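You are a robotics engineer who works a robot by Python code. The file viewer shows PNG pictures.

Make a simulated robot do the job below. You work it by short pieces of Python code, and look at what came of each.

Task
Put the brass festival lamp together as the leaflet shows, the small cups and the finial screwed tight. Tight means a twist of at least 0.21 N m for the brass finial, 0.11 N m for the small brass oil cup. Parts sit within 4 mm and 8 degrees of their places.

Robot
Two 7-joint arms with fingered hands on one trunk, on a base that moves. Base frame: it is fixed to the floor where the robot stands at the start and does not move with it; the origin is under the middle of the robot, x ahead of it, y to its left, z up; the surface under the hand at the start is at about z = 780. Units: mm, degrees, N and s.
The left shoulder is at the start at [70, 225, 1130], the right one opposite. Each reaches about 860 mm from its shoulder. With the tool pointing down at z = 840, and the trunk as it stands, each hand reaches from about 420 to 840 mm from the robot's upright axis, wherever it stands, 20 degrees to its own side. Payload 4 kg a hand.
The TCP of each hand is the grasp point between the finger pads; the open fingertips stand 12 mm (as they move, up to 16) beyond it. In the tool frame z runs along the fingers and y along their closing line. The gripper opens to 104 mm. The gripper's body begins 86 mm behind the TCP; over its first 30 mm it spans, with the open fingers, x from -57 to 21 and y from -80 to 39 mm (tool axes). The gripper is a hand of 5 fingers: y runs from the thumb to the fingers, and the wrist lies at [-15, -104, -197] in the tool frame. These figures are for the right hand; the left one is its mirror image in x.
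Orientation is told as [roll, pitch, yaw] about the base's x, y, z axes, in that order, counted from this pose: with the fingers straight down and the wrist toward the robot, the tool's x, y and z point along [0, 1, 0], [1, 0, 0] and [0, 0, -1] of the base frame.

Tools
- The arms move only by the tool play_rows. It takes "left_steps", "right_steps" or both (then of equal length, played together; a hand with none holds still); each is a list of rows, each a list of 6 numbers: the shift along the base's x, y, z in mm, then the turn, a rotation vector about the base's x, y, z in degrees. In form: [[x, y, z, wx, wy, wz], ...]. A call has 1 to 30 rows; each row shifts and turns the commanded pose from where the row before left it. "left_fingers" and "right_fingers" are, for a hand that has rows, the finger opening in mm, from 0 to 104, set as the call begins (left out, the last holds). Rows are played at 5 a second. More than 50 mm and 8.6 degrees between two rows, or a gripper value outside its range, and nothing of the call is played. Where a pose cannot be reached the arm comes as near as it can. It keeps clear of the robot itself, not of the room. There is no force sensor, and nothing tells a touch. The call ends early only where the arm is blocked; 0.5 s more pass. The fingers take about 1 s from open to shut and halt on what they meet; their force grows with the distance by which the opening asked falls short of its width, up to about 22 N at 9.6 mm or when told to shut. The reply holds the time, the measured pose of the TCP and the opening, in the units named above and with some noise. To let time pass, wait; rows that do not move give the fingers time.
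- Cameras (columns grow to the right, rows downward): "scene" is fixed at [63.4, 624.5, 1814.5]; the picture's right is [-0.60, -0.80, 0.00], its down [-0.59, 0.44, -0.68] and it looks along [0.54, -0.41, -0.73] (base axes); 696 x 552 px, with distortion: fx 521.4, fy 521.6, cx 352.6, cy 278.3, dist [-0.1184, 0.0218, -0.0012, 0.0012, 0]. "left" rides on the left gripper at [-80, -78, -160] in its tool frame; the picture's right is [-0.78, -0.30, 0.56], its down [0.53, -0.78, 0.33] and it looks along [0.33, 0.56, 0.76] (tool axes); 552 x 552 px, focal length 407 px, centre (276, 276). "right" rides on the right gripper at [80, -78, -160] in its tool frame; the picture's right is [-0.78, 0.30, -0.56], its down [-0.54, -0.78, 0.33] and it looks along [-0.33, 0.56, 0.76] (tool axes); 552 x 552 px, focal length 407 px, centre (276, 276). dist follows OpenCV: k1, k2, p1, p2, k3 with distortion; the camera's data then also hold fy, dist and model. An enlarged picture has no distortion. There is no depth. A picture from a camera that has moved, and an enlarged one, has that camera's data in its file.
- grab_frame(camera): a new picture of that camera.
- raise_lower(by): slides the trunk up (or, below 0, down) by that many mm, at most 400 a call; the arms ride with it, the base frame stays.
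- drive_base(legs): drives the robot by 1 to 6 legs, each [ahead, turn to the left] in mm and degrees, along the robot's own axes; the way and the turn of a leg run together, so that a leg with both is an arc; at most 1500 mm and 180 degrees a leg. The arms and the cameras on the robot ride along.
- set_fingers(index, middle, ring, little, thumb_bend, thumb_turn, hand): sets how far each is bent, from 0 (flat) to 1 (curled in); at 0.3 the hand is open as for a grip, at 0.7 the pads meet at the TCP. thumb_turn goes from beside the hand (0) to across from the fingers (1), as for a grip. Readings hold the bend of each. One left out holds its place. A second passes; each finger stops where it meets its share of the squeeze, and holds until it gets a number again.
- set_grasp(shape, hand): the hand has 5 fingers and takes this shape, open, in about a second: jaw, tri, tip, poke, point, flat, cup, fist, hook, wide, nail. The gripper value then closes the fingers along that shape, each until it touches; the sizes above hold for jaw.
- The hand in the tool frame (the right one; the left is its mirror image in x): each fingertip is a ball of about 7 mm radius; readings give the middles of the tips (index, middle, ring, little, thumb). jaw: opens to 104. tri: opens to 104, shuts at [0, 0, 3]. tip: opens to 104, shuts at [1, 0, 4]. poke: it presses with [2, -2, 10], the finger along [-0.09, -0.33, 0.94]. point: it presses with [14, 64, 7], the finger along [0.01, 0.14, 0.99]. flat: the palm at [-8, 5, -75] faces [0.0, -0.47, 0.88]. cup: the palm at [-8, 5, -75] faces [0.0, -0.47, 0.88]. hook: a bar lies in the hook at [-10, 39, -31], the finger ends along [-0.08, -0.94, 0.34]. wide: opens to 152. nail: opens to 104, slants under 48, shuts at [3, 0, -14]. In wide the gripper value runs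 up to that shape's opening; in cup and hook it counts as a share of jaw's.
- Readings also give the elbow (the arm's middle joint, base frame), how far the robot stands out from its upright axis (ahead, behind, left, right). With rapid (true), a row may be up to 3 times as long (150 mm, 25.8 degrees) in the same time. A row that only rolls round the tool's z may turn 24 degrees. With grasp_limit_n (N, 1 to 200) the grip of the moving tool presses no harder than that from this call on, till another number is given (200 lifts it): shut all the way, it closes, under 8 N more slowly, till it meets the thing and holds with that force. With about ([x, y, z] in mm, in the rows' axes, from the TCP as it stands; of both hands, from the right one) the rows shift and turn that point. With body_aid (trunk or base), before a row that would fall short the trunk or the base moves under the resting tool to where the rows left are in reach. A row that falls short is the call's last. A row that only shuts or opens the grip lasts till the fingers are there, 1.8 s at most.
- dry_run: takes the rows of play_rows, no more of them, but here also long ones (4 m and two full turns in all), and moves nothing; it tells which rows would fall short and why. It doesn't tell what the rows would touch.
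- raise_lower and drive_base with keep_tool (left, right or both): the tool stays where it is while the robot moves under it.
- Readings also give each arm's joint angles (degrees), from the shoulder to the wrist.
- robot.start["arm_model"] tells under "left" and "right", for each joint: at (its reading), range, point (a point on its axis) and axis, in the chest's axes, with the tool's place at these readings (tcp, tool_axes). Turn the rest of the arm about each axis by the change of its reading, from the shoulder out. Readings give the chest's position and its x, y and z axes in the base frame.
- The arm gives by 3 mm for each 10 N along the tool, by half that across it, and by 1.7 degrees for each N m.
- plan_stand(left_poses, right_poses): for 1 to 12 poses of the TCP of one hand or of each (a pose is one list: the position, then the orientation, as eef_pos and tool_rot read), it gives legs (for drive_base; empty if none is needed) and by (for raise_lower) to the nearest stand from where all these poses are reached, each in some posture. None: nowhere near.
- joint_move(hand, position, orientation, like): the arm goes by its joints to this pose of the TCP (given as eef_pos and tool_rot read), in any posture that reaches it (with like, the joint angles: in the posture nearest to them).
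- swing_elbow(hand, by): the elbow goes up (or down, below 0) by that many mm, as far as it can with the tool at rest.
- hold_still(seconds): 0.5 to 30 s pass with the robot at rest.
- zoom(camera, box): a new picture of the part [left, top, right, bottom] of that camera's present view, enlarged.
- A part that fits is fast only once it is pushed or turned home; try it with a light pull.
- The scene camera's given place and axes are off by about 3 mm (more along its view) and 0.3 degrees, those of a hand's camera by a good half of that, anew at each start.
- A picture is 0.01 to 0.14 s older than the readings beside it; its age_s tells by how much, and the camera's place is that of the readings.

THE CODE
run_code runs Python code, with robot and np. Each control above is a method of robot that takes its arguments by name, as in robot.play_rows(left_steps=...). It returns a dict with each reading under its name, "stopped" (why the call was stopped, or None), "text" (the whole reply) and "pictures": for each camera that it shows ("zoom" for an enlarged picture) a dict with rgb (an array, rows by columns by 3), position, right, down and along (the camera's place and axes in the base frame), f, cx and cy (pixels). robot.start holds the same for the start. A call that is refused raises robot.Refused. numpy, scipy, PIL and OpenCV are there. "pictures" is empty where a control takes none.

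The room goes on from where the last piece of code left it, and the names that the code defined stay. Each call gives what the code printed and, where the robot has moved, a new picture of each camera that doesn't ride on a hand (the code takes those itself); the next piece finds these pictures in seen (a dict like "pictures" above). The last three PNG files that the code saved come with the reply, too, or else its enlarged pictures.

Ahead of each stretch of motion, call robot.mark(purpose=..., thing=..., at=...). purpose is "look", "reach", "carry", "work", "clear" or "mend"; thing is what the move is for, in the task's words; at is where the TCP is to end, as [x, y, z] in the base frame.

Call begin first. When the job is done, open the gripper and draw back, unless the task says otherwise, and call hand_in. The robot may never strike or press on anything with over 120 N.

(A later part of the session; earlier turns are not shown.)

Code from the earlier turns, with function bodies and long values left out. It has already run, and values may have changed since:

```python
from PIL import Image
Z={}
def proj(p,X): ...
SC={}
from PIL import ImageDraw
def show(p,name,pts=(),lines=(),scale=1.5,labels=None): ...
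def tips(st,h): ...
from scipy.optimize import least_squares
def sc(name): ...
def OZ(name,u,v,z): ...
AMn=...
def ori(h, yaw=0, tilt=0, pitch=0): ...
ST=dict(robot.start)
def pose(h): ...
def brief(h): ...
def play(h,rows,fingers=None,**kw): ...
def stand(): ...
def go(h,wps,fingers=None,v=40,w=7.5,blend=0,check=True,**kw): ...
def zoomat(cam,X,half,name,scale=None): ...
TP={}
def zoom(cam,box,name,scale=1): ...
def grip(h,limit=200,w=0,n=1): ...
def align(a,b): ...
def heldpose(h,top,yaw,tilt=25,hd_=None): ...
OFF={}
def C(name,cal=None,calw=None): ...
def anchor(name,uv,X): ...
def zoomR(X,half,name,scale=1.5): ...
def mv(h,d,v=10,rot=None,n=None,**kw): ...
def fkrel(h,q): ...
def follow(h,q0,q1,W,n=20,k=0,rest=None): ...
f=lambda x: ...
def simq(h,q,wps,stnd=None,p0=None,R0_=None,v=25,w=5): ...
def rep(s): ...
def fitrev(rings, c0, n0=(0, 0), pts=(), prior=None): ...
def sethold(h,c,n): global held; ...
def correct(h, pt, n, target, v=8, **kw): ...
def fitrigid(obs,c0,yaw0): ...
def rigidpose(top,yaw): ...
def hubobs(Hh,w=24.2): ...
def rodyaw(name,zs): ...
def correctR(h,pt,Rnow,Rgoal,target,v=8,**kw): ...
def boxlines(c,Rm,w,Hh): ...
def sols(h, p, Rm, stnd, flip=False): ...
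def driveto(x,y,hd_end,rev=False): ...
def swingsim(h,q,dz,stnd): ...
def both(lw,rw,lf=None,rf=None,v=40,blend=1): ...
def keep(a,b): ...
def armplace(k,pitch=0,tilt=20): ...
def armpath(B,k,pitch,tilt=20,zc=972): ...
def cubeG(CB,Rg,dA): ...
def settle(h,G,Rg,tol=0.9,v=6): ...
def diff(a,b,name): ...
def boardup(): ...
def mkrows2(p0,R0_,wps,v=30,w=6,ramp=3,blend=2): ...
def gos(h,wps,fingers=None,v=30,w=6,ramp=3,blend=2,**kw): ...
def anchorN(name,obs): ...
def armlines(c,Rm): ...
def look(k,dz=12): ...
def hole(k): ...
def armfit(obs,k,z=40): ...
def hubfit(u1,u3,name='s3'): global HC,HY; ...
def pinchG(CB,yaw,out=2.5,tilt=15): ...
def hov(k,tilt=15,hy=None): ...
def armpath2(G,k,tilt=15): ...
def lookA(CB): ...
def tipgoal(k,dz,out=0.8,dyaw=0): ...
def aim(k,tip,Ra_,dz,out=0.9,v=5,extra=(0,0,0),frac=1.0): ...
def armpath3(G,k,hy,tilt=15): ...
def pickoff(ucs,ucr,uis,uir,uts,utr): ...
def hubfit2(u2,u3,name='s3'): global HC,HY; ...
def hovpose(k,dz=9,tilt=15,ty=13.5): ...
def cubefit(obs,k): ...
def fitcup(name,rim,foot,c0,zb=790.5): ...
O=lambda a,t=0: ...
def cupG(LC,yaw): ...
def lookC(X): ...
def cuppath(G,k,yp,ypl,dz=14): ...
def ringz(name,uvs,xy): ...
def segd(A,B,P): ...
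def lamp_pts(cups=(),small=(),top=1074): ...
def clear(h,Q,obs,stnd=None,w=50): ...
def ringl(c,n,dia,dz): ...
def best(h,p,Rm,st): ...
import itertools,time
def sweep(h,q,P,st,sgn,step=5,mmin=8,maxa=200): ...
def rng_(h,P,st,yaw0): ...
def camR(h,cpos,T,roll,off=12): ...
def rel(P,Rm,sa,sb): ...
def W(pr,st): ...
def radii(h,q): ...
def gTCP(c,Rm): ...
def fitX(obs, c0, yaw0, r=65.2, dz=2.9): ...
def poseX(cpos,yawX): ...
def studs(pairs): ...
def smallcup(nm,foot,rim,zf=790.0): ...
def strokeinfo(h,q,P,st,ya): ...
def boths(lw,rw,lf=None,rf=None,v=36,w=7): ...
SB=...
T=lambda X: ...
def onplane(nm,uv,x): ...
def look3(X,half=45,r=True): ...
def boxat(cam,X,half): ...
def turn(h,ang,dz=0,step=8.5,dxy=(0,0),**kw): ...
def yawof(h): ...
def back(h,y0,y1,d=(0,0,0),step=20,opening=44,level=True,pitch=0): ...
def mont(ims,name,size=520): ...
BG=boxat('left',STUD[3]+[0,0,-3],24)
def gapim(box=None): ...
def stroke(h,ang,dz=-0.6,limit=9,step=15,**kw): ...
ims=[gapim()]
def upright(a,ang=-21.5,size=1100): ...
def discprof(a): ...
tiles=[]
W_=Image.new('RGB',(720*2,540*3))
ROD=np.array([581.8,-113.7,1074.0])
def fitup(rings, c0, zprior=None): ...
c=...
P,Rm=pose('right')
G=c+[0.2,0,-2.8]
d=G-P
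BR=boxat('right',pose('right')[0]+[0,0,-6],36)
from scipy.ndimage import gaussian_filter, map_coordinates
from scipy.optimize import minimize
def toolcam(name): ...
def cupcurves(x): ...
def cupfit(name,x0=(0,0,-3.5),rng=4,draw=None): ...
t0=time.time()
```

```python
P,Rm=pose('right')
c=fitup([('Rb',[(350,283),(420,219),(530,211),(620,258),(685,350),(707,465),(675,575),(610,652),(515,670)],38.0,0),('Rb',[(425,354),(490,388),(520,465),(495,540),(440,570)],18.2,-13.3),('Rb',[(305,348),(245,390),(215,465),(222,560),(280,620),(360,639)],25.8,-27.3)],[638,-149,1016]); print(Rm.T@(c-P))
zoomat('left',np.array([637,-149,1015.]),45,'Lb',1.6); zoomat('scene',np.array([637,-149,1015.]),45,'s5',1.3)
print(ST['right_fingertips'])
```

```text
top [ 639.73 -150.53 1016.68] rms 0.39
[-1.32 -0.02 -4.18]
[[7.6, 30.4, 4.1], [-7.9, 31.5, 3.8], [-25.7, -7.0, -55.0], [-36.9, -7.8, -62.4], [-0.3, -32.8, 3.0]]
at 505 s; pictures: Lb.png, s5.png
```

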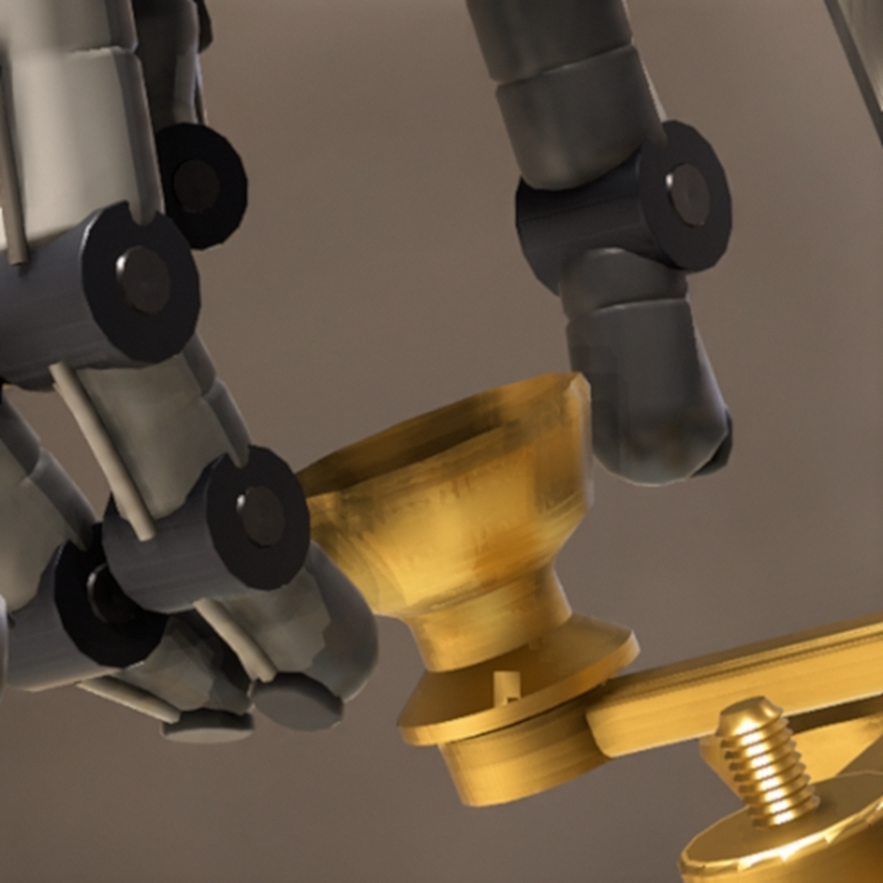

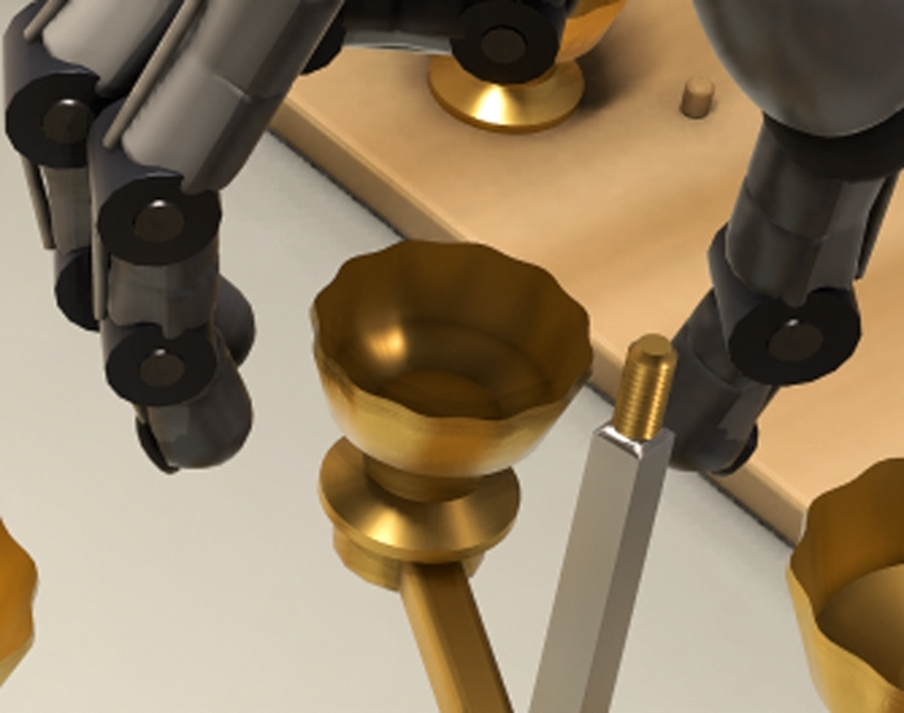

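```python
def cupfitz(name,z,x0=(0,0),rng=4,draw=None):
    c=toolcam(name); im=c['rgb'].astype(float); L=np.log(im+12); res=None
    def mk(sig):
        gx=np.stack([gaussian_filter(L[...,i],sig,order=(0,1)) for i in range(3)]); gy=np.stack([gaussian_filter(L[...,i],sig,order=(1,0)) for i in range(3)])
        def cost(y):
            t=0
            for pts,k,wt in cupcurves([y[0],y[1],z,y[2]])[:2]:
                uv=proj(c,pts); tg=np.roll(uv,-1,0)-np.roll(uv,1,0); nn=np.c_[tg[:,1],-tg[:,0]]/np.linalg.norm(tg,axis=1)[:,None]; uv=uv[k]; nn=nn[k]
                g=np.sqrt(sum((map_coordinates(gx[i],[uv[:,1]-.5,uv[:,0]-.5],order=1)*nn[:,0]+map_coordinates(gy[i],[uv[:,1]-.5,uv[:,0]-.5],order=1)*nn[:,1])**2 for i in range(3)))
                t+=(1.5 if wt==1 else 0.6)*np.log1p(g*sig*12).mean()
            return -t
        return cost
    c1=mk(4.0); c2=mk(1.8)
    g=sorted((c1([x0[0]+a,x0[1]+b,0]),a,b) for a in np.arange(-rng,rng+.1,.8) for b in np.arange(-rng,rng+.1,.8))[:3]
    for _,a,b in g:
        for ph in (0,10,20):
            x=np.array([x0[0]+a,x0[1]+b,ph],float)
            for cf,st_ in ((c1,.6),(c2,.25)):
                s=minimize(cf,x,method='Nelder-Mead',options=dict(initial_simplex=np.r_[[x],x+np.diag([st_,st_,st_*6])],xatol=.03,fatol=1e-4,maxfev=120)); x=s.x
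            if res is None or s.fun<res[0]: res=(s.fun,x)
    x=res[1]; x[2]%=30
    I=Image.fromarray(c['rgb']); d=ImageDraw.Draw(I)
    for pts,k,wt in cupcurves([x[0],x[1],z,x[2]]):
        for (u,v),kk in zip(proj(c,pts)[::2],k[::2]): d.ellipse([u-.7,v-.7,u+.7,v+.7],fill=(0,255,0) if kk else (255,0,255))
    return x.round(2),round(-res[0],2),np.array(I)
def zq(cam,box,name):
    p=robot.zoom(camera=cam,box=box)['pictures']['zoom']; Z[name]=p; SC[name]=1
    if cam!='scene': TP[name]=pose(cam)
    return p['rgb']
ov=[]
def state(z=-4.2,lab=''):
    zq('right',BR,'Rq'); x,q_,I=cupfitz('Rq',z); ov.append(I); ft=np.array(ST['right_fingertips'])[[0,1,4]]
    print(lab,'cup',x,q_,'yaw',yawof('right'),'w',ST['right_width'],'tips',ft[:,:2].tolist()); return x
state(lab='open')
play('right',[[0]*6],fingers=0,grasp_limit_n=14); state(lab='shut')
P,Rm=pose('right'); ab=np.r_[np.array([637.3,-149.0])*0+(ROD[:2]-np.array([637.3,-149.0])),0]
play('right',[[0,0,0,0,0,-1.0],[0,0,0,0,0,-2],[0,0,0,0,0,-1.5]],about=[float(x) for x in ab]); brief('right'); state(lab='shift')
robot.mark(purpose='work',thing='small brass oil cup',at=[float(x) for x in pose('right')[0]])
play('right',[[0,0,0,0,0,-5],[0,0,0,0,0,-5]]); brief('right'); state(lab='twist')
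mont(ov,'ov'); zoomat('scene',np.array([582,-115,1005.]),95,'s5',1.5)
```

```text
open cup [-1.12  0.65 11.17] 3.26 yaw 44.5 w 47.7 tips [[7.6, 30.4], [-7.9, 31.5], [-0.3, -32.8]]
shut cup [-2.22 -0.52  9.89] 2.3 yaw 44.6 w 22.0 tips [[9.1, 16.2], [-8.4, 16.9], [0.6, -20.6]]
right t 507.7 [637.0, -153.7, 1011.1] [-0.1, 0.2, 40.2] w 22.0 q [116.7, 33.0, -100.4, 106.9, 93.1, -56.0, 33.6] el [430.8, -511.0, 1213.4]
shift cup [-1.98 -0.7   9.39] 2.24 yaw 40.2 w 22.0 tips [[9.1, 16.2], [-8.4, 16.9], [0.6, -20.6]]
right t 508.6 [635.9, -154.2, 1012.4] [-0.2, 0.1, 30.4] w 21.7 q [119.2, 31.4, -102.2, 108.9, 87.8, -58.7, 48.1] el [431.9, -504.3, 1225.9]
twist cup [-3.06 -1.07  2.2 ] 2.37 yaw 30.4 w 21.7 tips [[8.5, 15.0], [-8.4, 16.9], [-2.1, -21.5]]
at 509 s; pictures: scene, ov.png, s5.png
```

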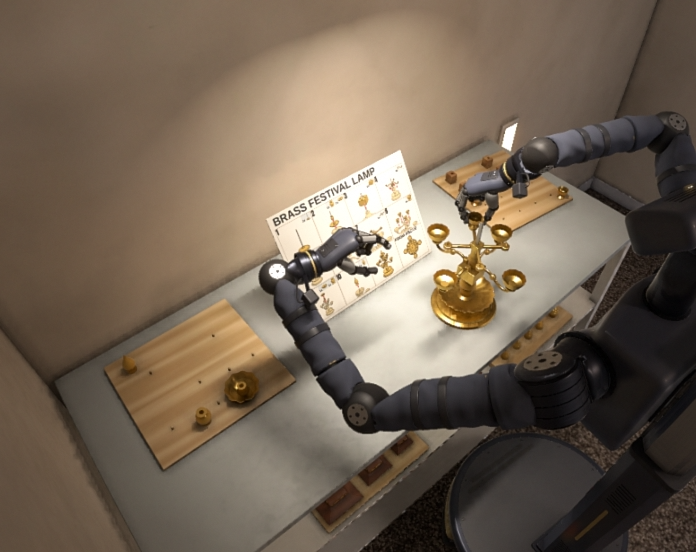

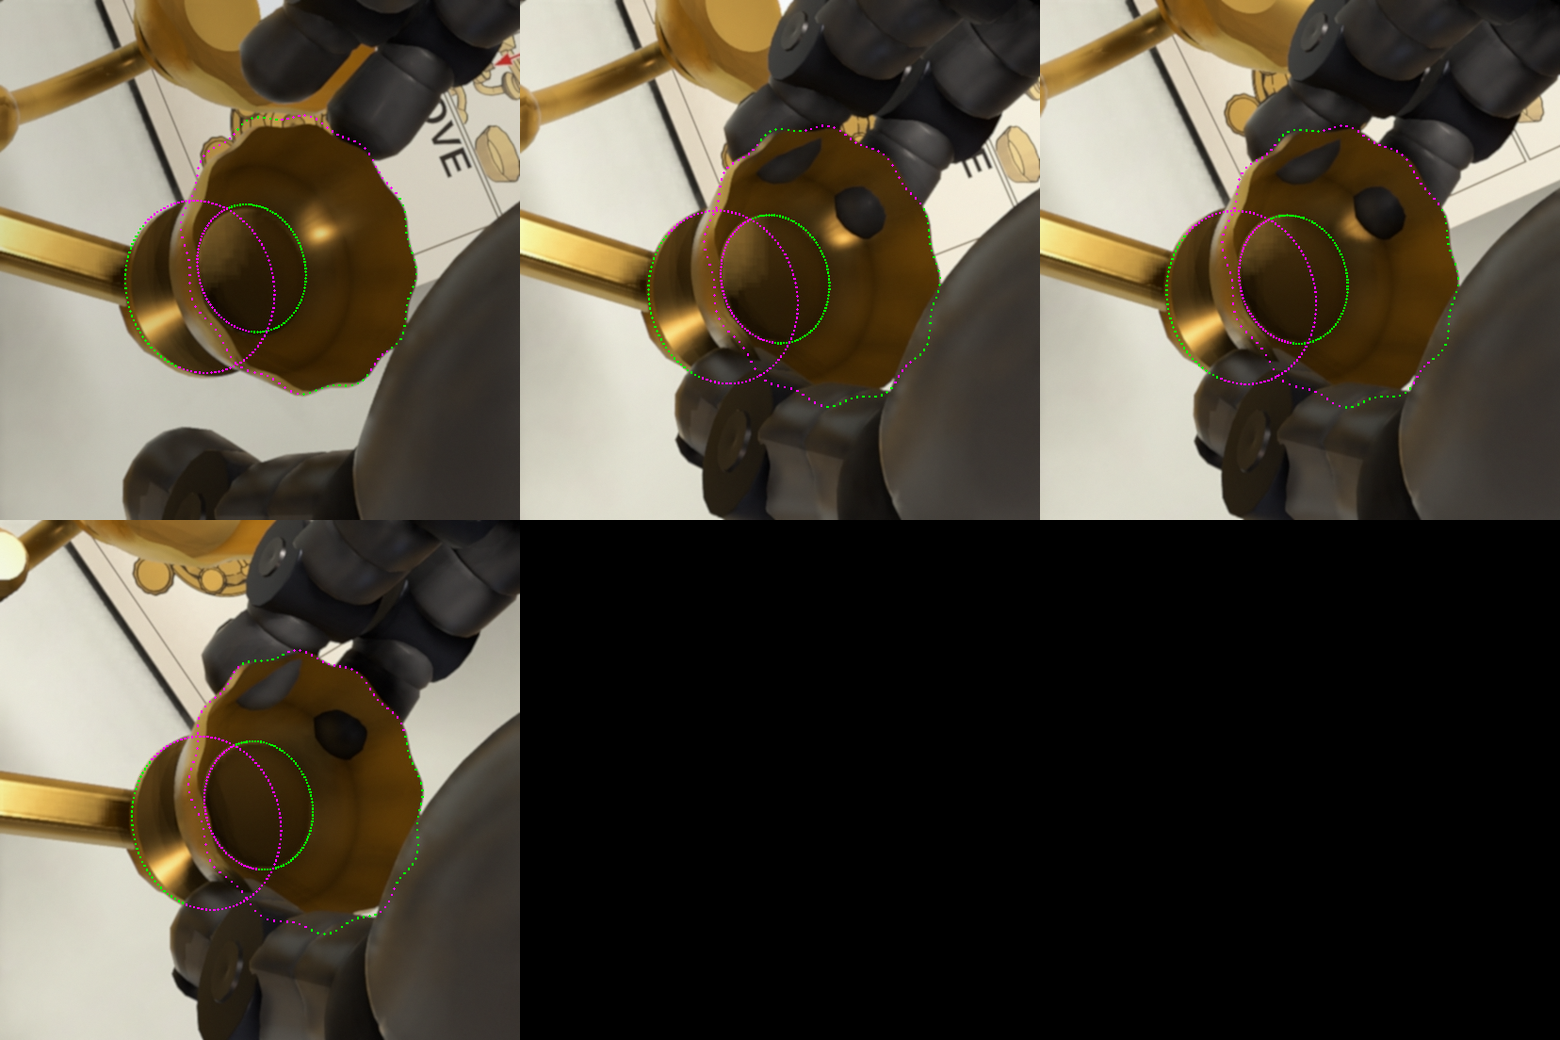

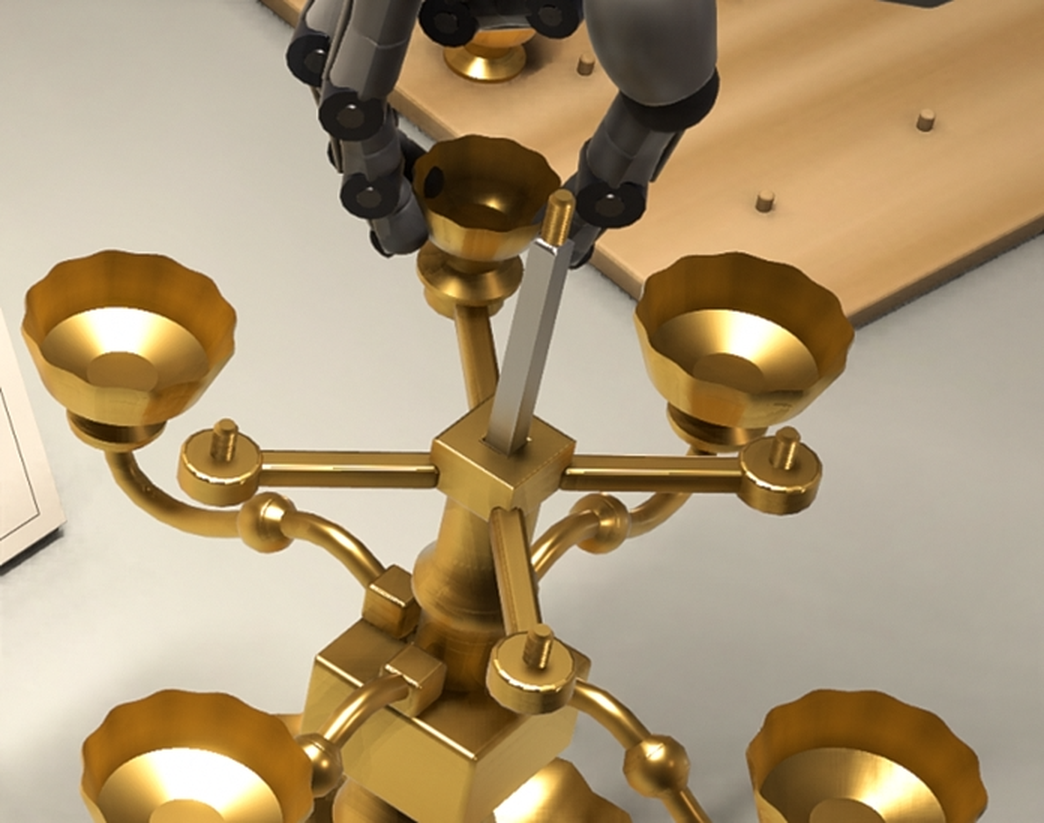

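```python
ov=[]
play('right',[[0,0,0,0,0,-5],[0,0,0,0,0,-5]]); brief('right'); state(lab='twist')
mont(ov,'ov'); zoomat('scene',np.array([582,-115,1005.]),95,'s5',1.5)
```

```text
right t 509.4 [635.6, -154.7, 1012.2] [0.0, 0.3, 20.9] w 20.9 q [121.7, 29.1, -104.5, 109.8, 84.9, -61.7, 60.7] el [430.7, -491.0, 1238.7]
twist cup [-3.29 -1.02 26.21] 2.27 yaw 20.9 w 20.9 tips [[8.4, 14.5], [-9.2, 16.0], [-4.2, -21.2]]
at 509 s; pictures: scene, ov.png, s5.png
```

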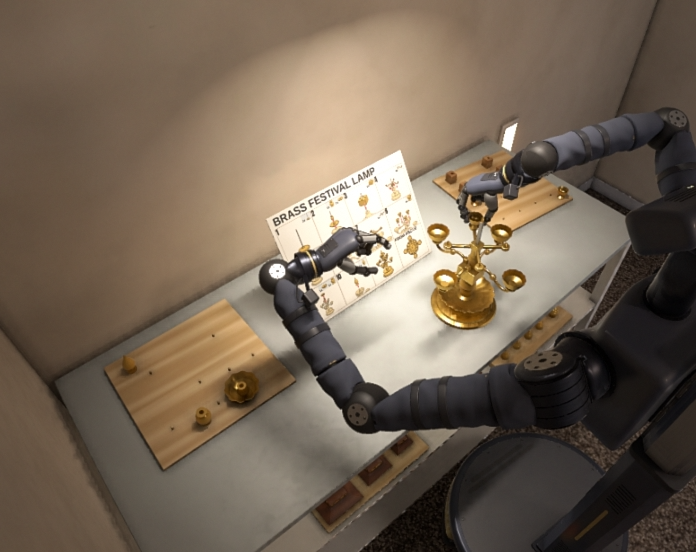

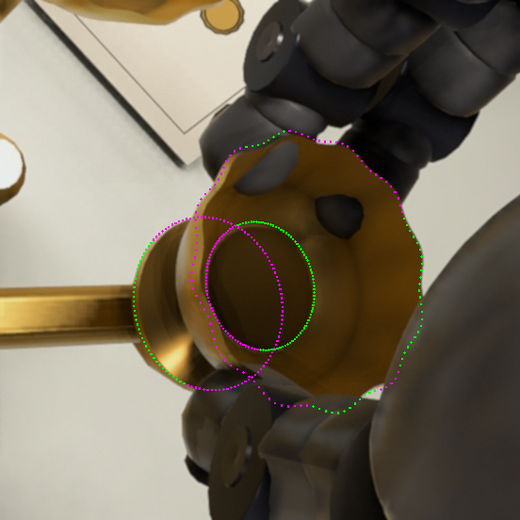

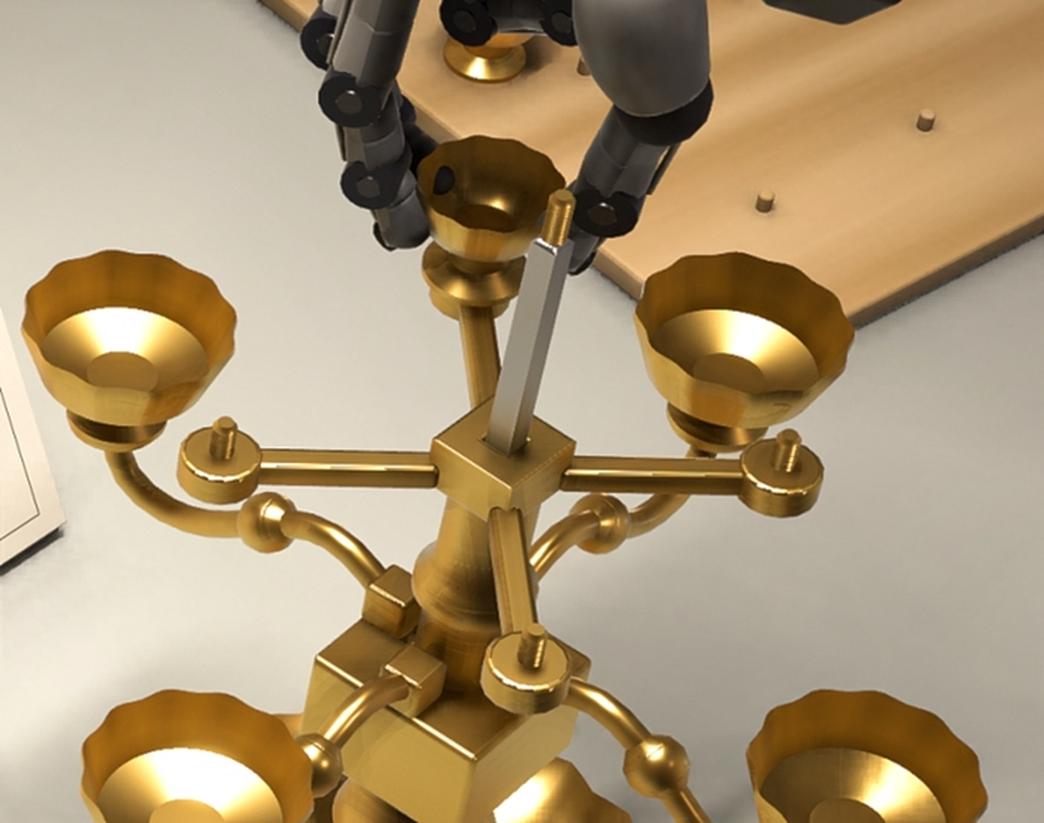

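```python
y0=yawof('right'); q0=np.array(ST['right_joint angles'])
P,Rm=pose('right'); G=SB+[0.6,0.3,-2.6]
robot.mark(purpose='clear',thing='small brass oil cup',at=[float(x) for x in P+[0,0,32]])
play('right',[[0]*6],fingers=50); brief('right'); print('spring back',yawof('right')-y0,np.array(ST['right_joint angles'])-q0); state(lab='open')
def studs_():
    return {k:np.r_[ROD[:2]+65.7*np.array([np.cos(np.radians(45+XY+90*k)),np.sin(np.radians(45+XY+90*k))]),1001.7] for k in range(4)}
XY=6.3; STUD=studs_(); S=stand()
P,Rm=pose('right')
w=[(P+[0,0,32],Rm),([735,-290,1020],O(18)),(G+[-15,25,85],O(15)),(G+[0,0,30],O(15))]
s=simq('right',ST['right_joint angles'],w+[(G,O(15))]); print(rep(s))
for k,tl,pt_,yh in ((2,-6,8,140),(0,0,0,140),(1,-6,0,160)):
    E=STUD[k]+[0,0,34]; Rk=lambda a:ori('right',a,tl,pt_)
    s2=simq('right',s['q'],[(G+[0,0,50],Rk(15)),([700,-320,1020],Rk(45)),(E+[30,-60,45],Rk(yh-35)),(E,Rk(yh)),(E-[0,0,16],Rk(yh))])
    print(k,rep(s2),strokeinfo('right',s2['q'],E,S,yh)[:4])
```

```text
right t 511.1 [636.5, -153.3, 1013.0] [0.0, 0.1, 20.5] w 50.2 q [121.9, 28.9, -104.6, 109.6, 84.9, -61.8, 61.1] el [429.5, -492.8, 1240.2]
spring back -0.3999999999999986 [ 0.2 -0.2 -0.1 -0.2  0.  -0.1  0.4]
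open cup [-1.36 -2.02 24.03] 3.28 yaw 20.5 w 50.2 tips [[9.2, 32.5], [-9.3, 32.1], [0.1, -33.2]]
q [  90.   36. -106.   56.   98.  -40.    1.] margins [ 46.  52.  39.  34.  66.  51. 111.] err 0 minJ6 40 el_end [ 450. -528. 1080.] ymax -490 zmin 1080
2 q [ 99.  31. -83.  92. 142. -87. -80.] margins [56. 54. 35. 43. 21. 27. 92.] err 0 minJ6 34 el_end [ 463. -503. 1138.] ymax -503 zmin 1098 (165, -80, array([ 366., -575., 1136.]), array([ 489., -301., 1337.]))
0 q [100.   2. -82.  56. 132. -99. -81.] margins [59. 25. 41. 53. 31. 15. 91.] err 0 minJ6 40 el_end [ 509. -343. 1149.] ymax -343 zmin 1092 (150, -50, array([ 406., -447., 1149.]), array([ 509., -252., 1331.]))
1 q [100.  10. -81.  82. 136. -95. -87.] margins [56. 33. 38. 48. 26. 19. 85.] err 0 minJ6 40 el_end [ 503. -391. 1150.] ymax -391 zmin 1098 (175, -50, array([ 355., -478., 1149.]), array([ 508., -244., 1368.]))
at 511 s; pictures: scene, 1250_zoom.png
```

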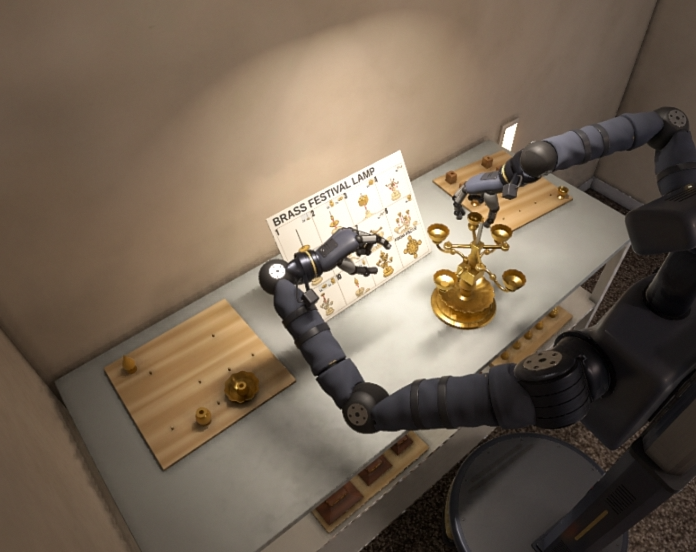

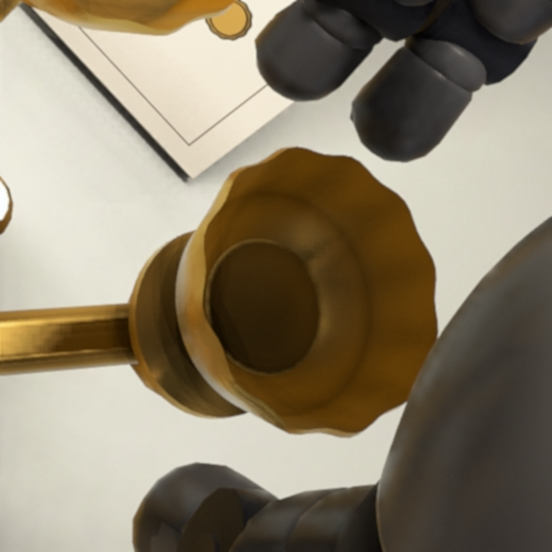

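```python
import inspect
brief()
print(w); print(G,P)
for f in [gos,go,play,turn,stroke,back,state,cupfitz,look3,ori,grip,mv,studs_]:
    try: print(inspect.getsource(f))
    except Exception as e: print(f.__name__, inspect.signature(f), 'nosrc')
```

```text
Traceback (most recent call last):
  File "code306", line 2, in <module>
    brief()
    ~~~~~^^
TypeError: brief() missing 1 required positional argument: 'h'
at 511 s; pictures: none, as the robot has not moved
```

```python
robot.mark(purpose='reach',thing='small brass oil cup',at=[float(x) for x in G])
r=gos('right',w,fingers=58)
ov=[]
zoomat('right',SB,45,'Rb',1.5)
zoomat('scene',np.array([582,-114,990.]),130,'s5',1.3)
```

```text
right t 515.4 [845.4, -424.9, 842.9] [-0.1, -0.1, 14.7] w 56.5 q [92.6, 36.6, -105.0, 57.6, 97.8, -42.8, 1.9] el [449.9, -531.8, 1093.5]
at 515 s; pictures: scene, Rb.png, s5.png
```

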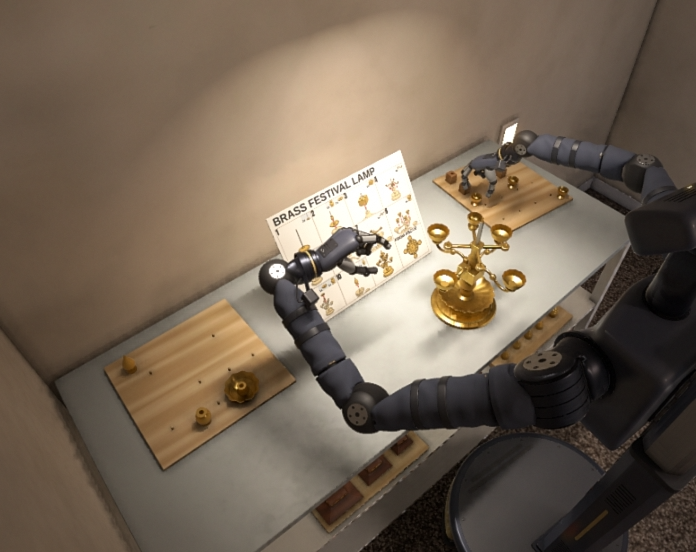

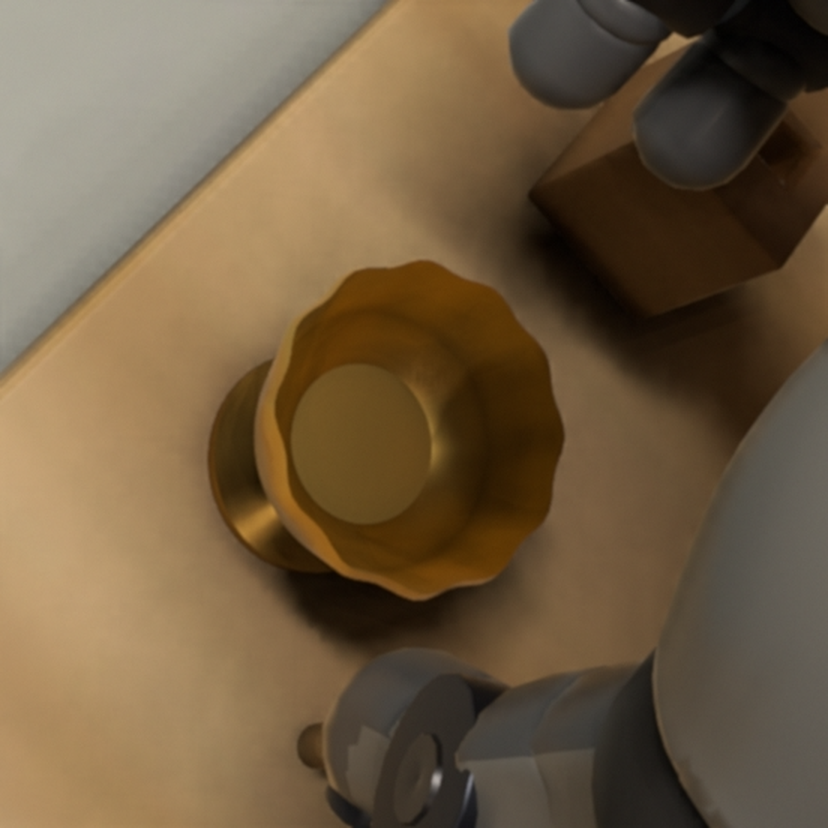

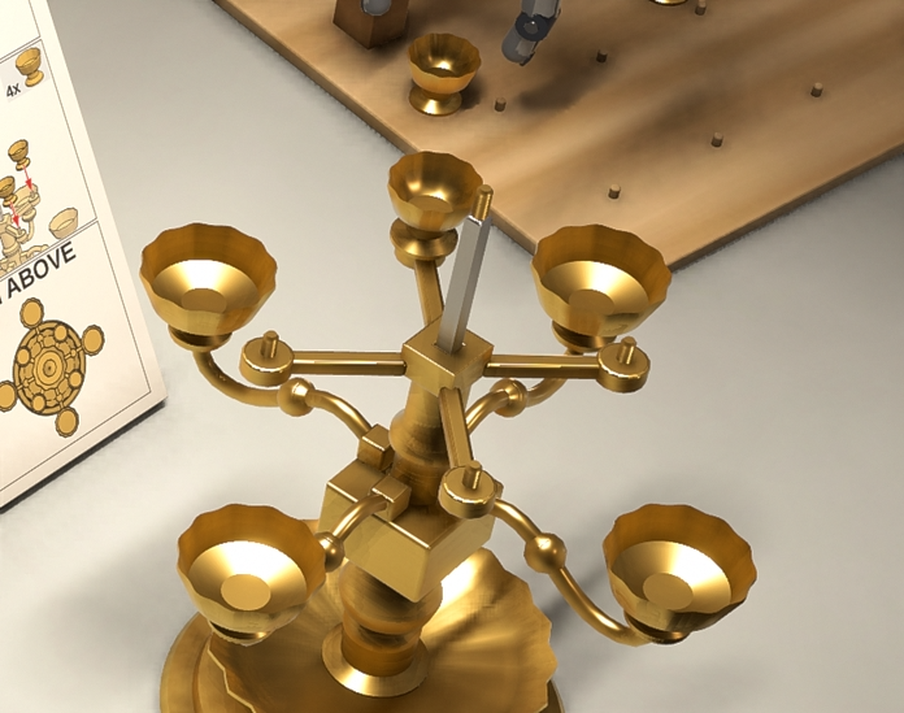

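```python
zq('right',boxat('right',SB,36),'Rq'); Pn,Rn=pose('right')
x,q_,I=cupfitz('Rq',Pn[2]-SB[2],x0=(0,0),rng=5); print(x,q_); Image.fromarray(I).save('ov.png')
print('cup world',Pn+Rn@np.array([x[0],x[1],Pn[2]-SB[2]]))
OFF.pop('Rb',None)
print('block bottom', OZ('Rb',652,316,790),OZ('Rb',530,195,790),OZ('Rb',780,268,820),OZ('Rb',780,268,825))
print(tips(ST,'right').round())
show(Z['Rb'] if False else C('Rb'),'chk',lines=[ringl(SB,np.array([0,0,1.]),37.4,0),ringl(SB,np.array([0,0,1.]),25.8,-27.3)])
```

```text
[ 0.56 -2.15  6.89] 2.9
cup world [ 843.23 -424.94  817.75]
block bottom [ 893.46 -452.36  790.  ] [ 892.94 -427.92  790.  ] [ 892.14 -451.31  820.  ] [ 888.25 -449.02  825.  ]
[[ 878. -408.  839.]
 [ 883. -425.  840.]
 [ 845. -452.  898.]
 [ 846. -462.  905.]
 [ 810. -435.  840.]]
at 515 s; pictures: ov.png, chk.png
```

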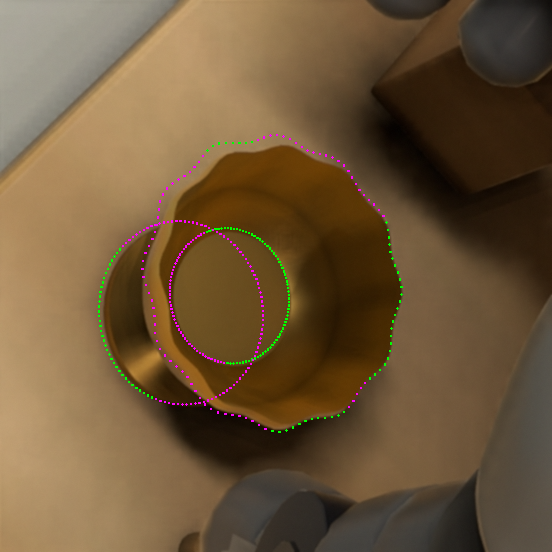

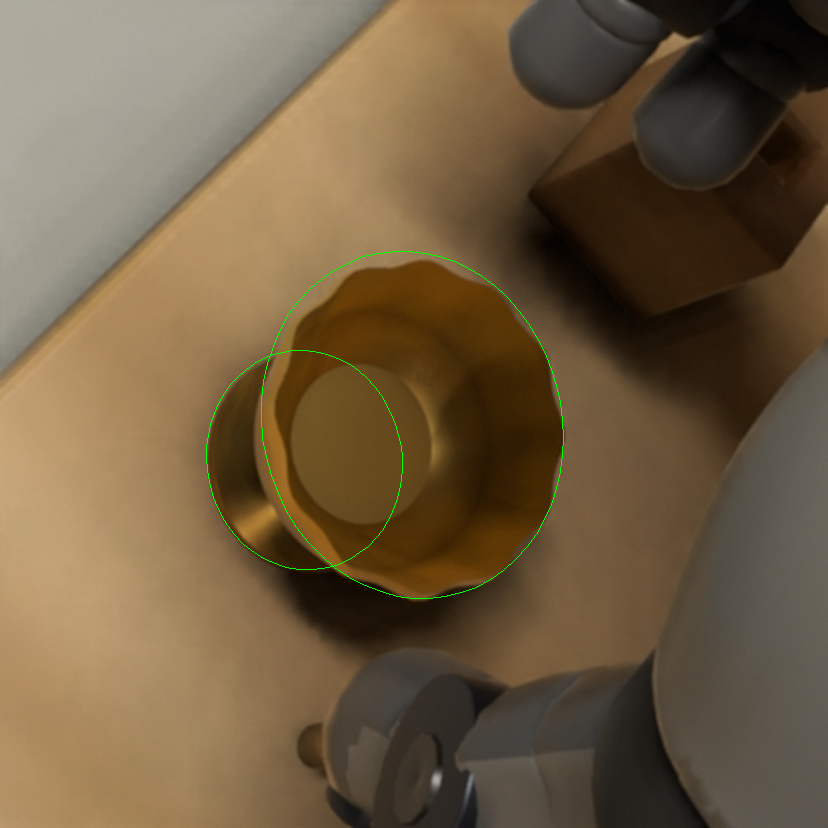

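```python
G=np.array([843.7,-424.7,815.0])
r=gos('right',[(G,O(15))],fingers=50,v=10,ramp=2)
ov=[]; state(z=-2.8); mont(ov,'ov',700)
```

```text
right t 516.8 [843.1, -424.9, 817.4] [-0.1, -0.2, 14.9] w 50.2 q [89.7, 36.5, -104.7, 57.2, 96.7, -40.3, 1.8] el [448.2, -533.0, 1081.2]
 cup [ 1.26 -1.07  7.32] 2.76 yaw 14.9 w 50.2 tips [[9.4, 32.3], [-8.3, 32.4], [-0.3, -32.1]]
at 517 s; pictures: scene, ov.png
```

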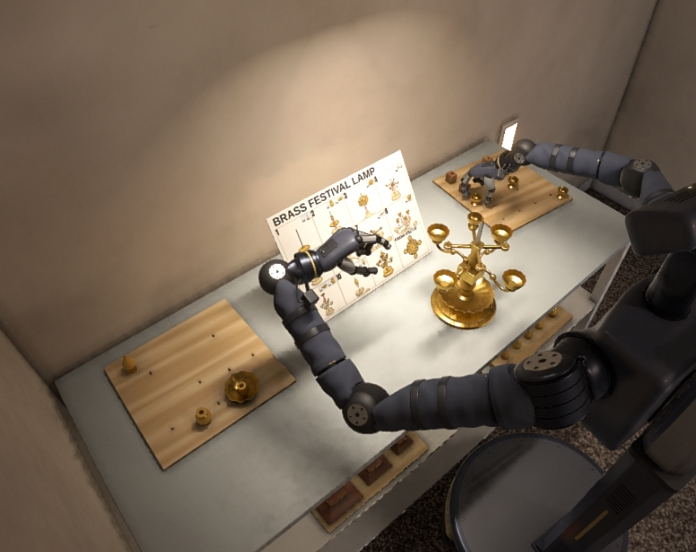

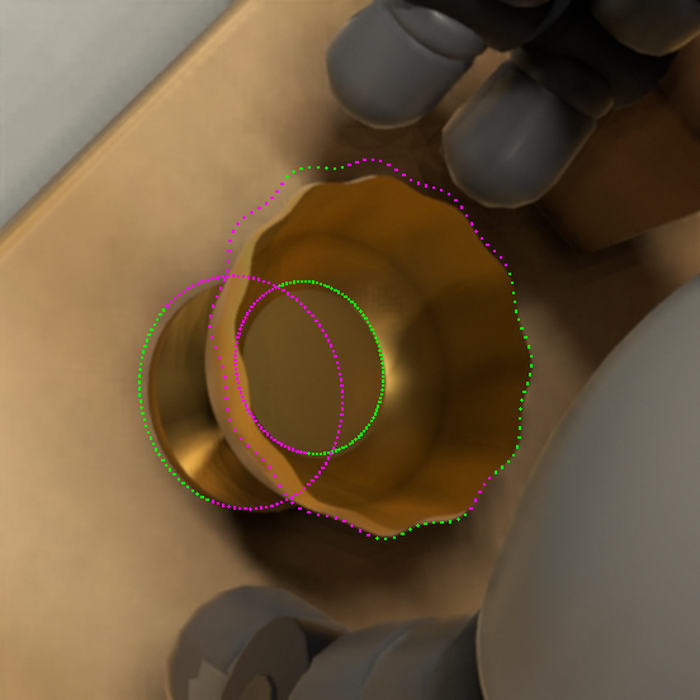

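```python
ov=[]
for z in (-2,0,2,4):
    x,q_,I=cupfitz('Rq',z); print(z,x,q_); ov.append(I)
mont(ov,'ov')
print(robot.grab_frame(camera='right').get('right_eef_pos'))
```

```text
-2 [ 0.76 -0.73  7.22] 2.8
0 [-0.49  0.08  6.79] 2.95
2 [-1.73  0.92  6.32] 3.07
4 [-2.92  1.88  6.88] 3.18
None
at 517 s; pictures: ov.png
```

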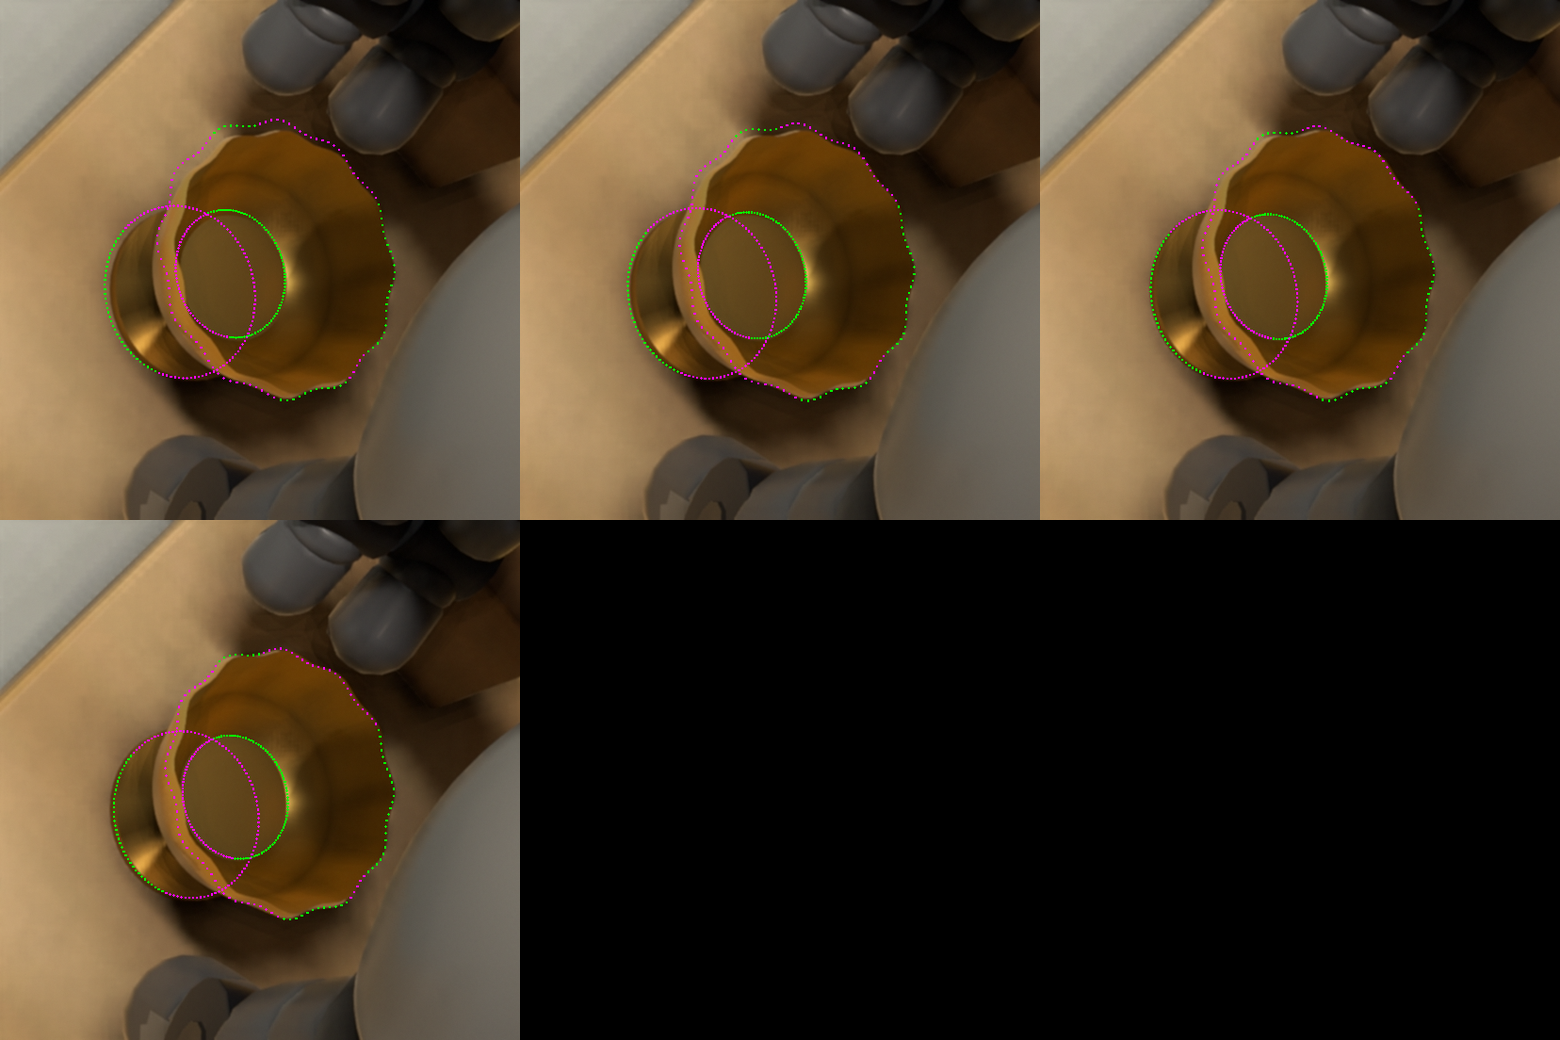

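```python
mv('right',[0.6,-0.9,-3.8],v=4)
grip('right',9)
ov=[]; state(z=-3); 
for z in (-5,-1): x,q_,I=cupfitz('Rq',z); print(z,x,q_); ov.append(I)
mont(ov,'ov')
```

```text
right t 517.4 [842.7, -425.1, 814.1] [-0.1, -0.3, 15.0] w 50.6 q [89.3, 36.5, -104.6, 57.1, 96.7, -40.0, 1.5] el [449.6, -530.8, 1074.6]
right t 518.9 [843.7, -426.1, 813.4] [-0.1, 0.0, 14.7] w 25.8 q [89.3, 36.4, -104.6, 56.8, 96.8, -40.1, 1.6] el [448.8, -530.8, 1077.2]
[[8.6, 18.0, 3.8], [-8.7, 16.4, 3.9], [-25.4, -6.4, -56.5], [-36.4, -8.4, -64.1], [0.1, -21.5, 2.5]] [0.62, 0.62, 0.96, 0.97, 0.59, 1.0]
 cup [-0.38 -0.74  4.13] 2.81 yaw 14.7 w 25.8 tips [[8.6, 18.0], [-8.7, 16.4], [0.1, -21.5]]
-5 [ 0.84 -1.7   3.06] 2.62
-1 [-1.51  0.3   5.93] 2.89
at 519 s; pictures: scene, ov.png
```

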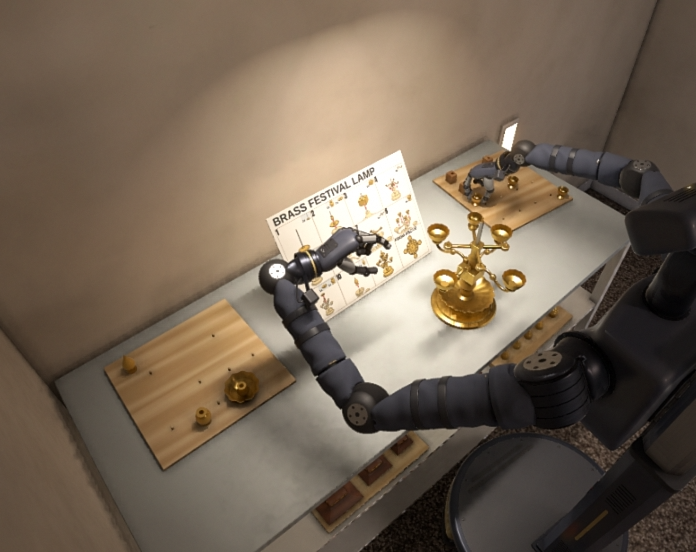

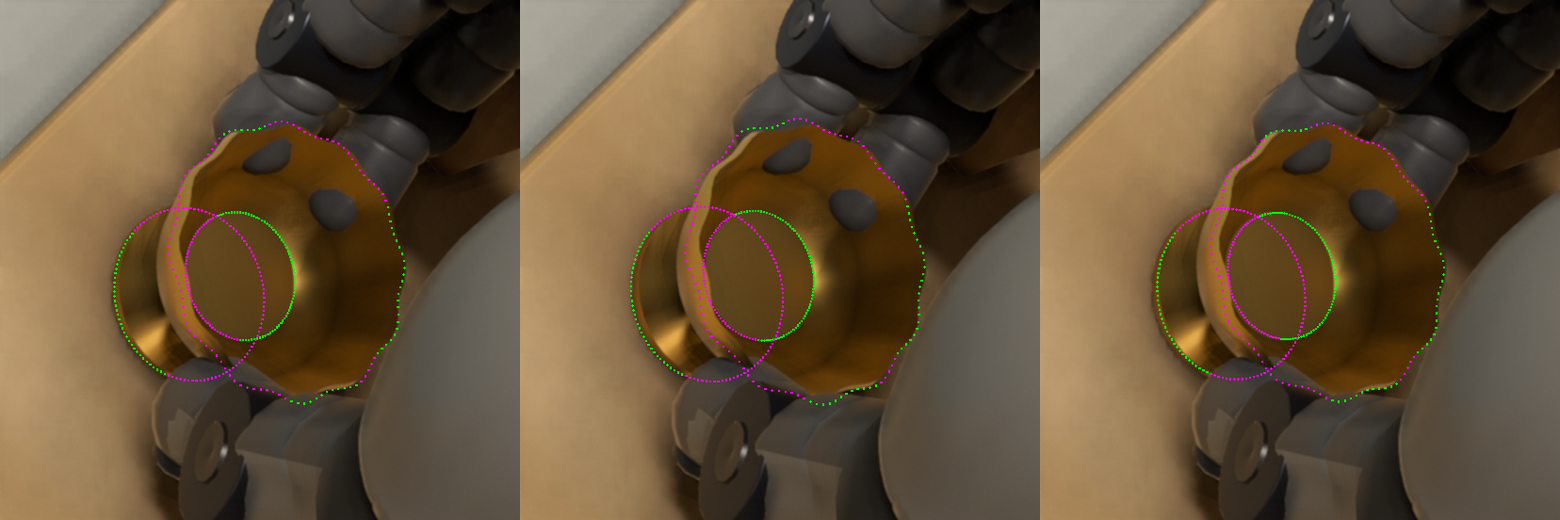

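```python
print(STUD, AMn['right']['rng'].tolist())
look3(np.array([582,-114,1005.]),95,r=False)
OFF['s5']=np.array([-0.2,-0.7,0.5]); OFF['Lb']=np.array([0.1,-0.6,5.3])
for n_ in('s5','Lb'): show(C(n_),n_+'o',pts=[STUD[k] for k in range(4)]+[ROD],scale=sc(n_),labels=[0,1,2,3,'r'])
q0=np.array(ST['right_joint angles']); Pn,Rn=pose('right')
for k in (2,0,1):
  for t_,p_ in ((0,0),(-6,0),(-6,8),(0,8)):
    E=STUD[k]+[0,0,14]
    s=simq('right',q0,[(Pn+[0,0,50],O(15)),([700,-320,1050],O(45)),(E+[30,-60,75],ori('right',90,t_,p_)),(E,ori('right',100,t_,p_))])
    a=strokeinfo('right',s['q'],E,stand(),100); print(k,t_,p_,a[:4],s['q'].round())
```

```text
{0: array([ 622.88,  -62.43, 1001.7 ]), 1: array([ 530.53,  -72.62, 1001.7 ]), 2: array([ 540.72, -164.97, 1001.7 ]), 3: array([ 633.07, -154.78, 1001.7 ])} [[-66.0, 170.0], [-23.0, 147.0], [-147.0, 147.0], [2.0, 144.0], [-164.0, 164.0], [-115.0, 115.0], [-172.0, 172.0]]
2 0 0 (160, -90, array([ 390., -556., 1138.]), array([ 490., -334., 1323.])) [105.  38. -86. 106. 126. -69. -36.]
2 -6 0 (170, -90, array([ 395., -556., 1134.]), array([ 490., -333., 1316.])) [106.  40. -86. 111. 122. -65. -36.]
2 -6 8 (165, -50, array([ 381., -578., 1119.]), array([ 491., -353., 1300.])) [102.  44. -84. 112. 126. -60. -40.]
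2 0 8 (155, -60, array([ 377., -578., 1122.]), array([ 490., -349., 1307.])) [101.  42. -84. 107. 130. -65. -41.]
0 0 0 (150, -55, array([ 419., -448., 1143.]), array([ 509., -253., 1316.])) [103.  15. -86.  80. 124. -71. -40.]
0 -6 0 (155, -50, array([ 428., -448., 1139.]), array([ 510., -250., 1306.])) [103.  18. -86.  85. 120. -66. -39.]
0 -6 8 (150, -45, array([ 435., -474., 1122.]), array([ 512., -248., 1300.])) [100.  22. -84.  88. 123. -61. -43.]
0 0 8 (145, -50, array([ 425., -473., 1126.]), array([ 512., -249., 1310.])) [ 99.  19. -83.  82. 127. -66. -44.]
1 0 0 (165, -75, array([ 386., -480., 1139.]), array([ 509., -246., 1345.])) [106.  24. -86. 103. 122. -63. -26.]
1 -6 0 (175, -75, array([ 398., -480., 1134.]), array([ 510., -244., 1335.])) [107.  26. -87. 107. 117. -59. -25.]
1 -6 8 (170, -55, array([ 413., -506., 1117.]), array([ 511., -249., 1322.])) [103.  30. -85. 110. 119. -53. -28.]
1 0 8 (160, -60, array([ 402., -505., 1121.]), array([ 511., -249., 1332.])) [102.  28. -85. 105. 124. -58. -30.]
at 519 s; pictures: Lb.png, s5o.png, Lbo.png
```

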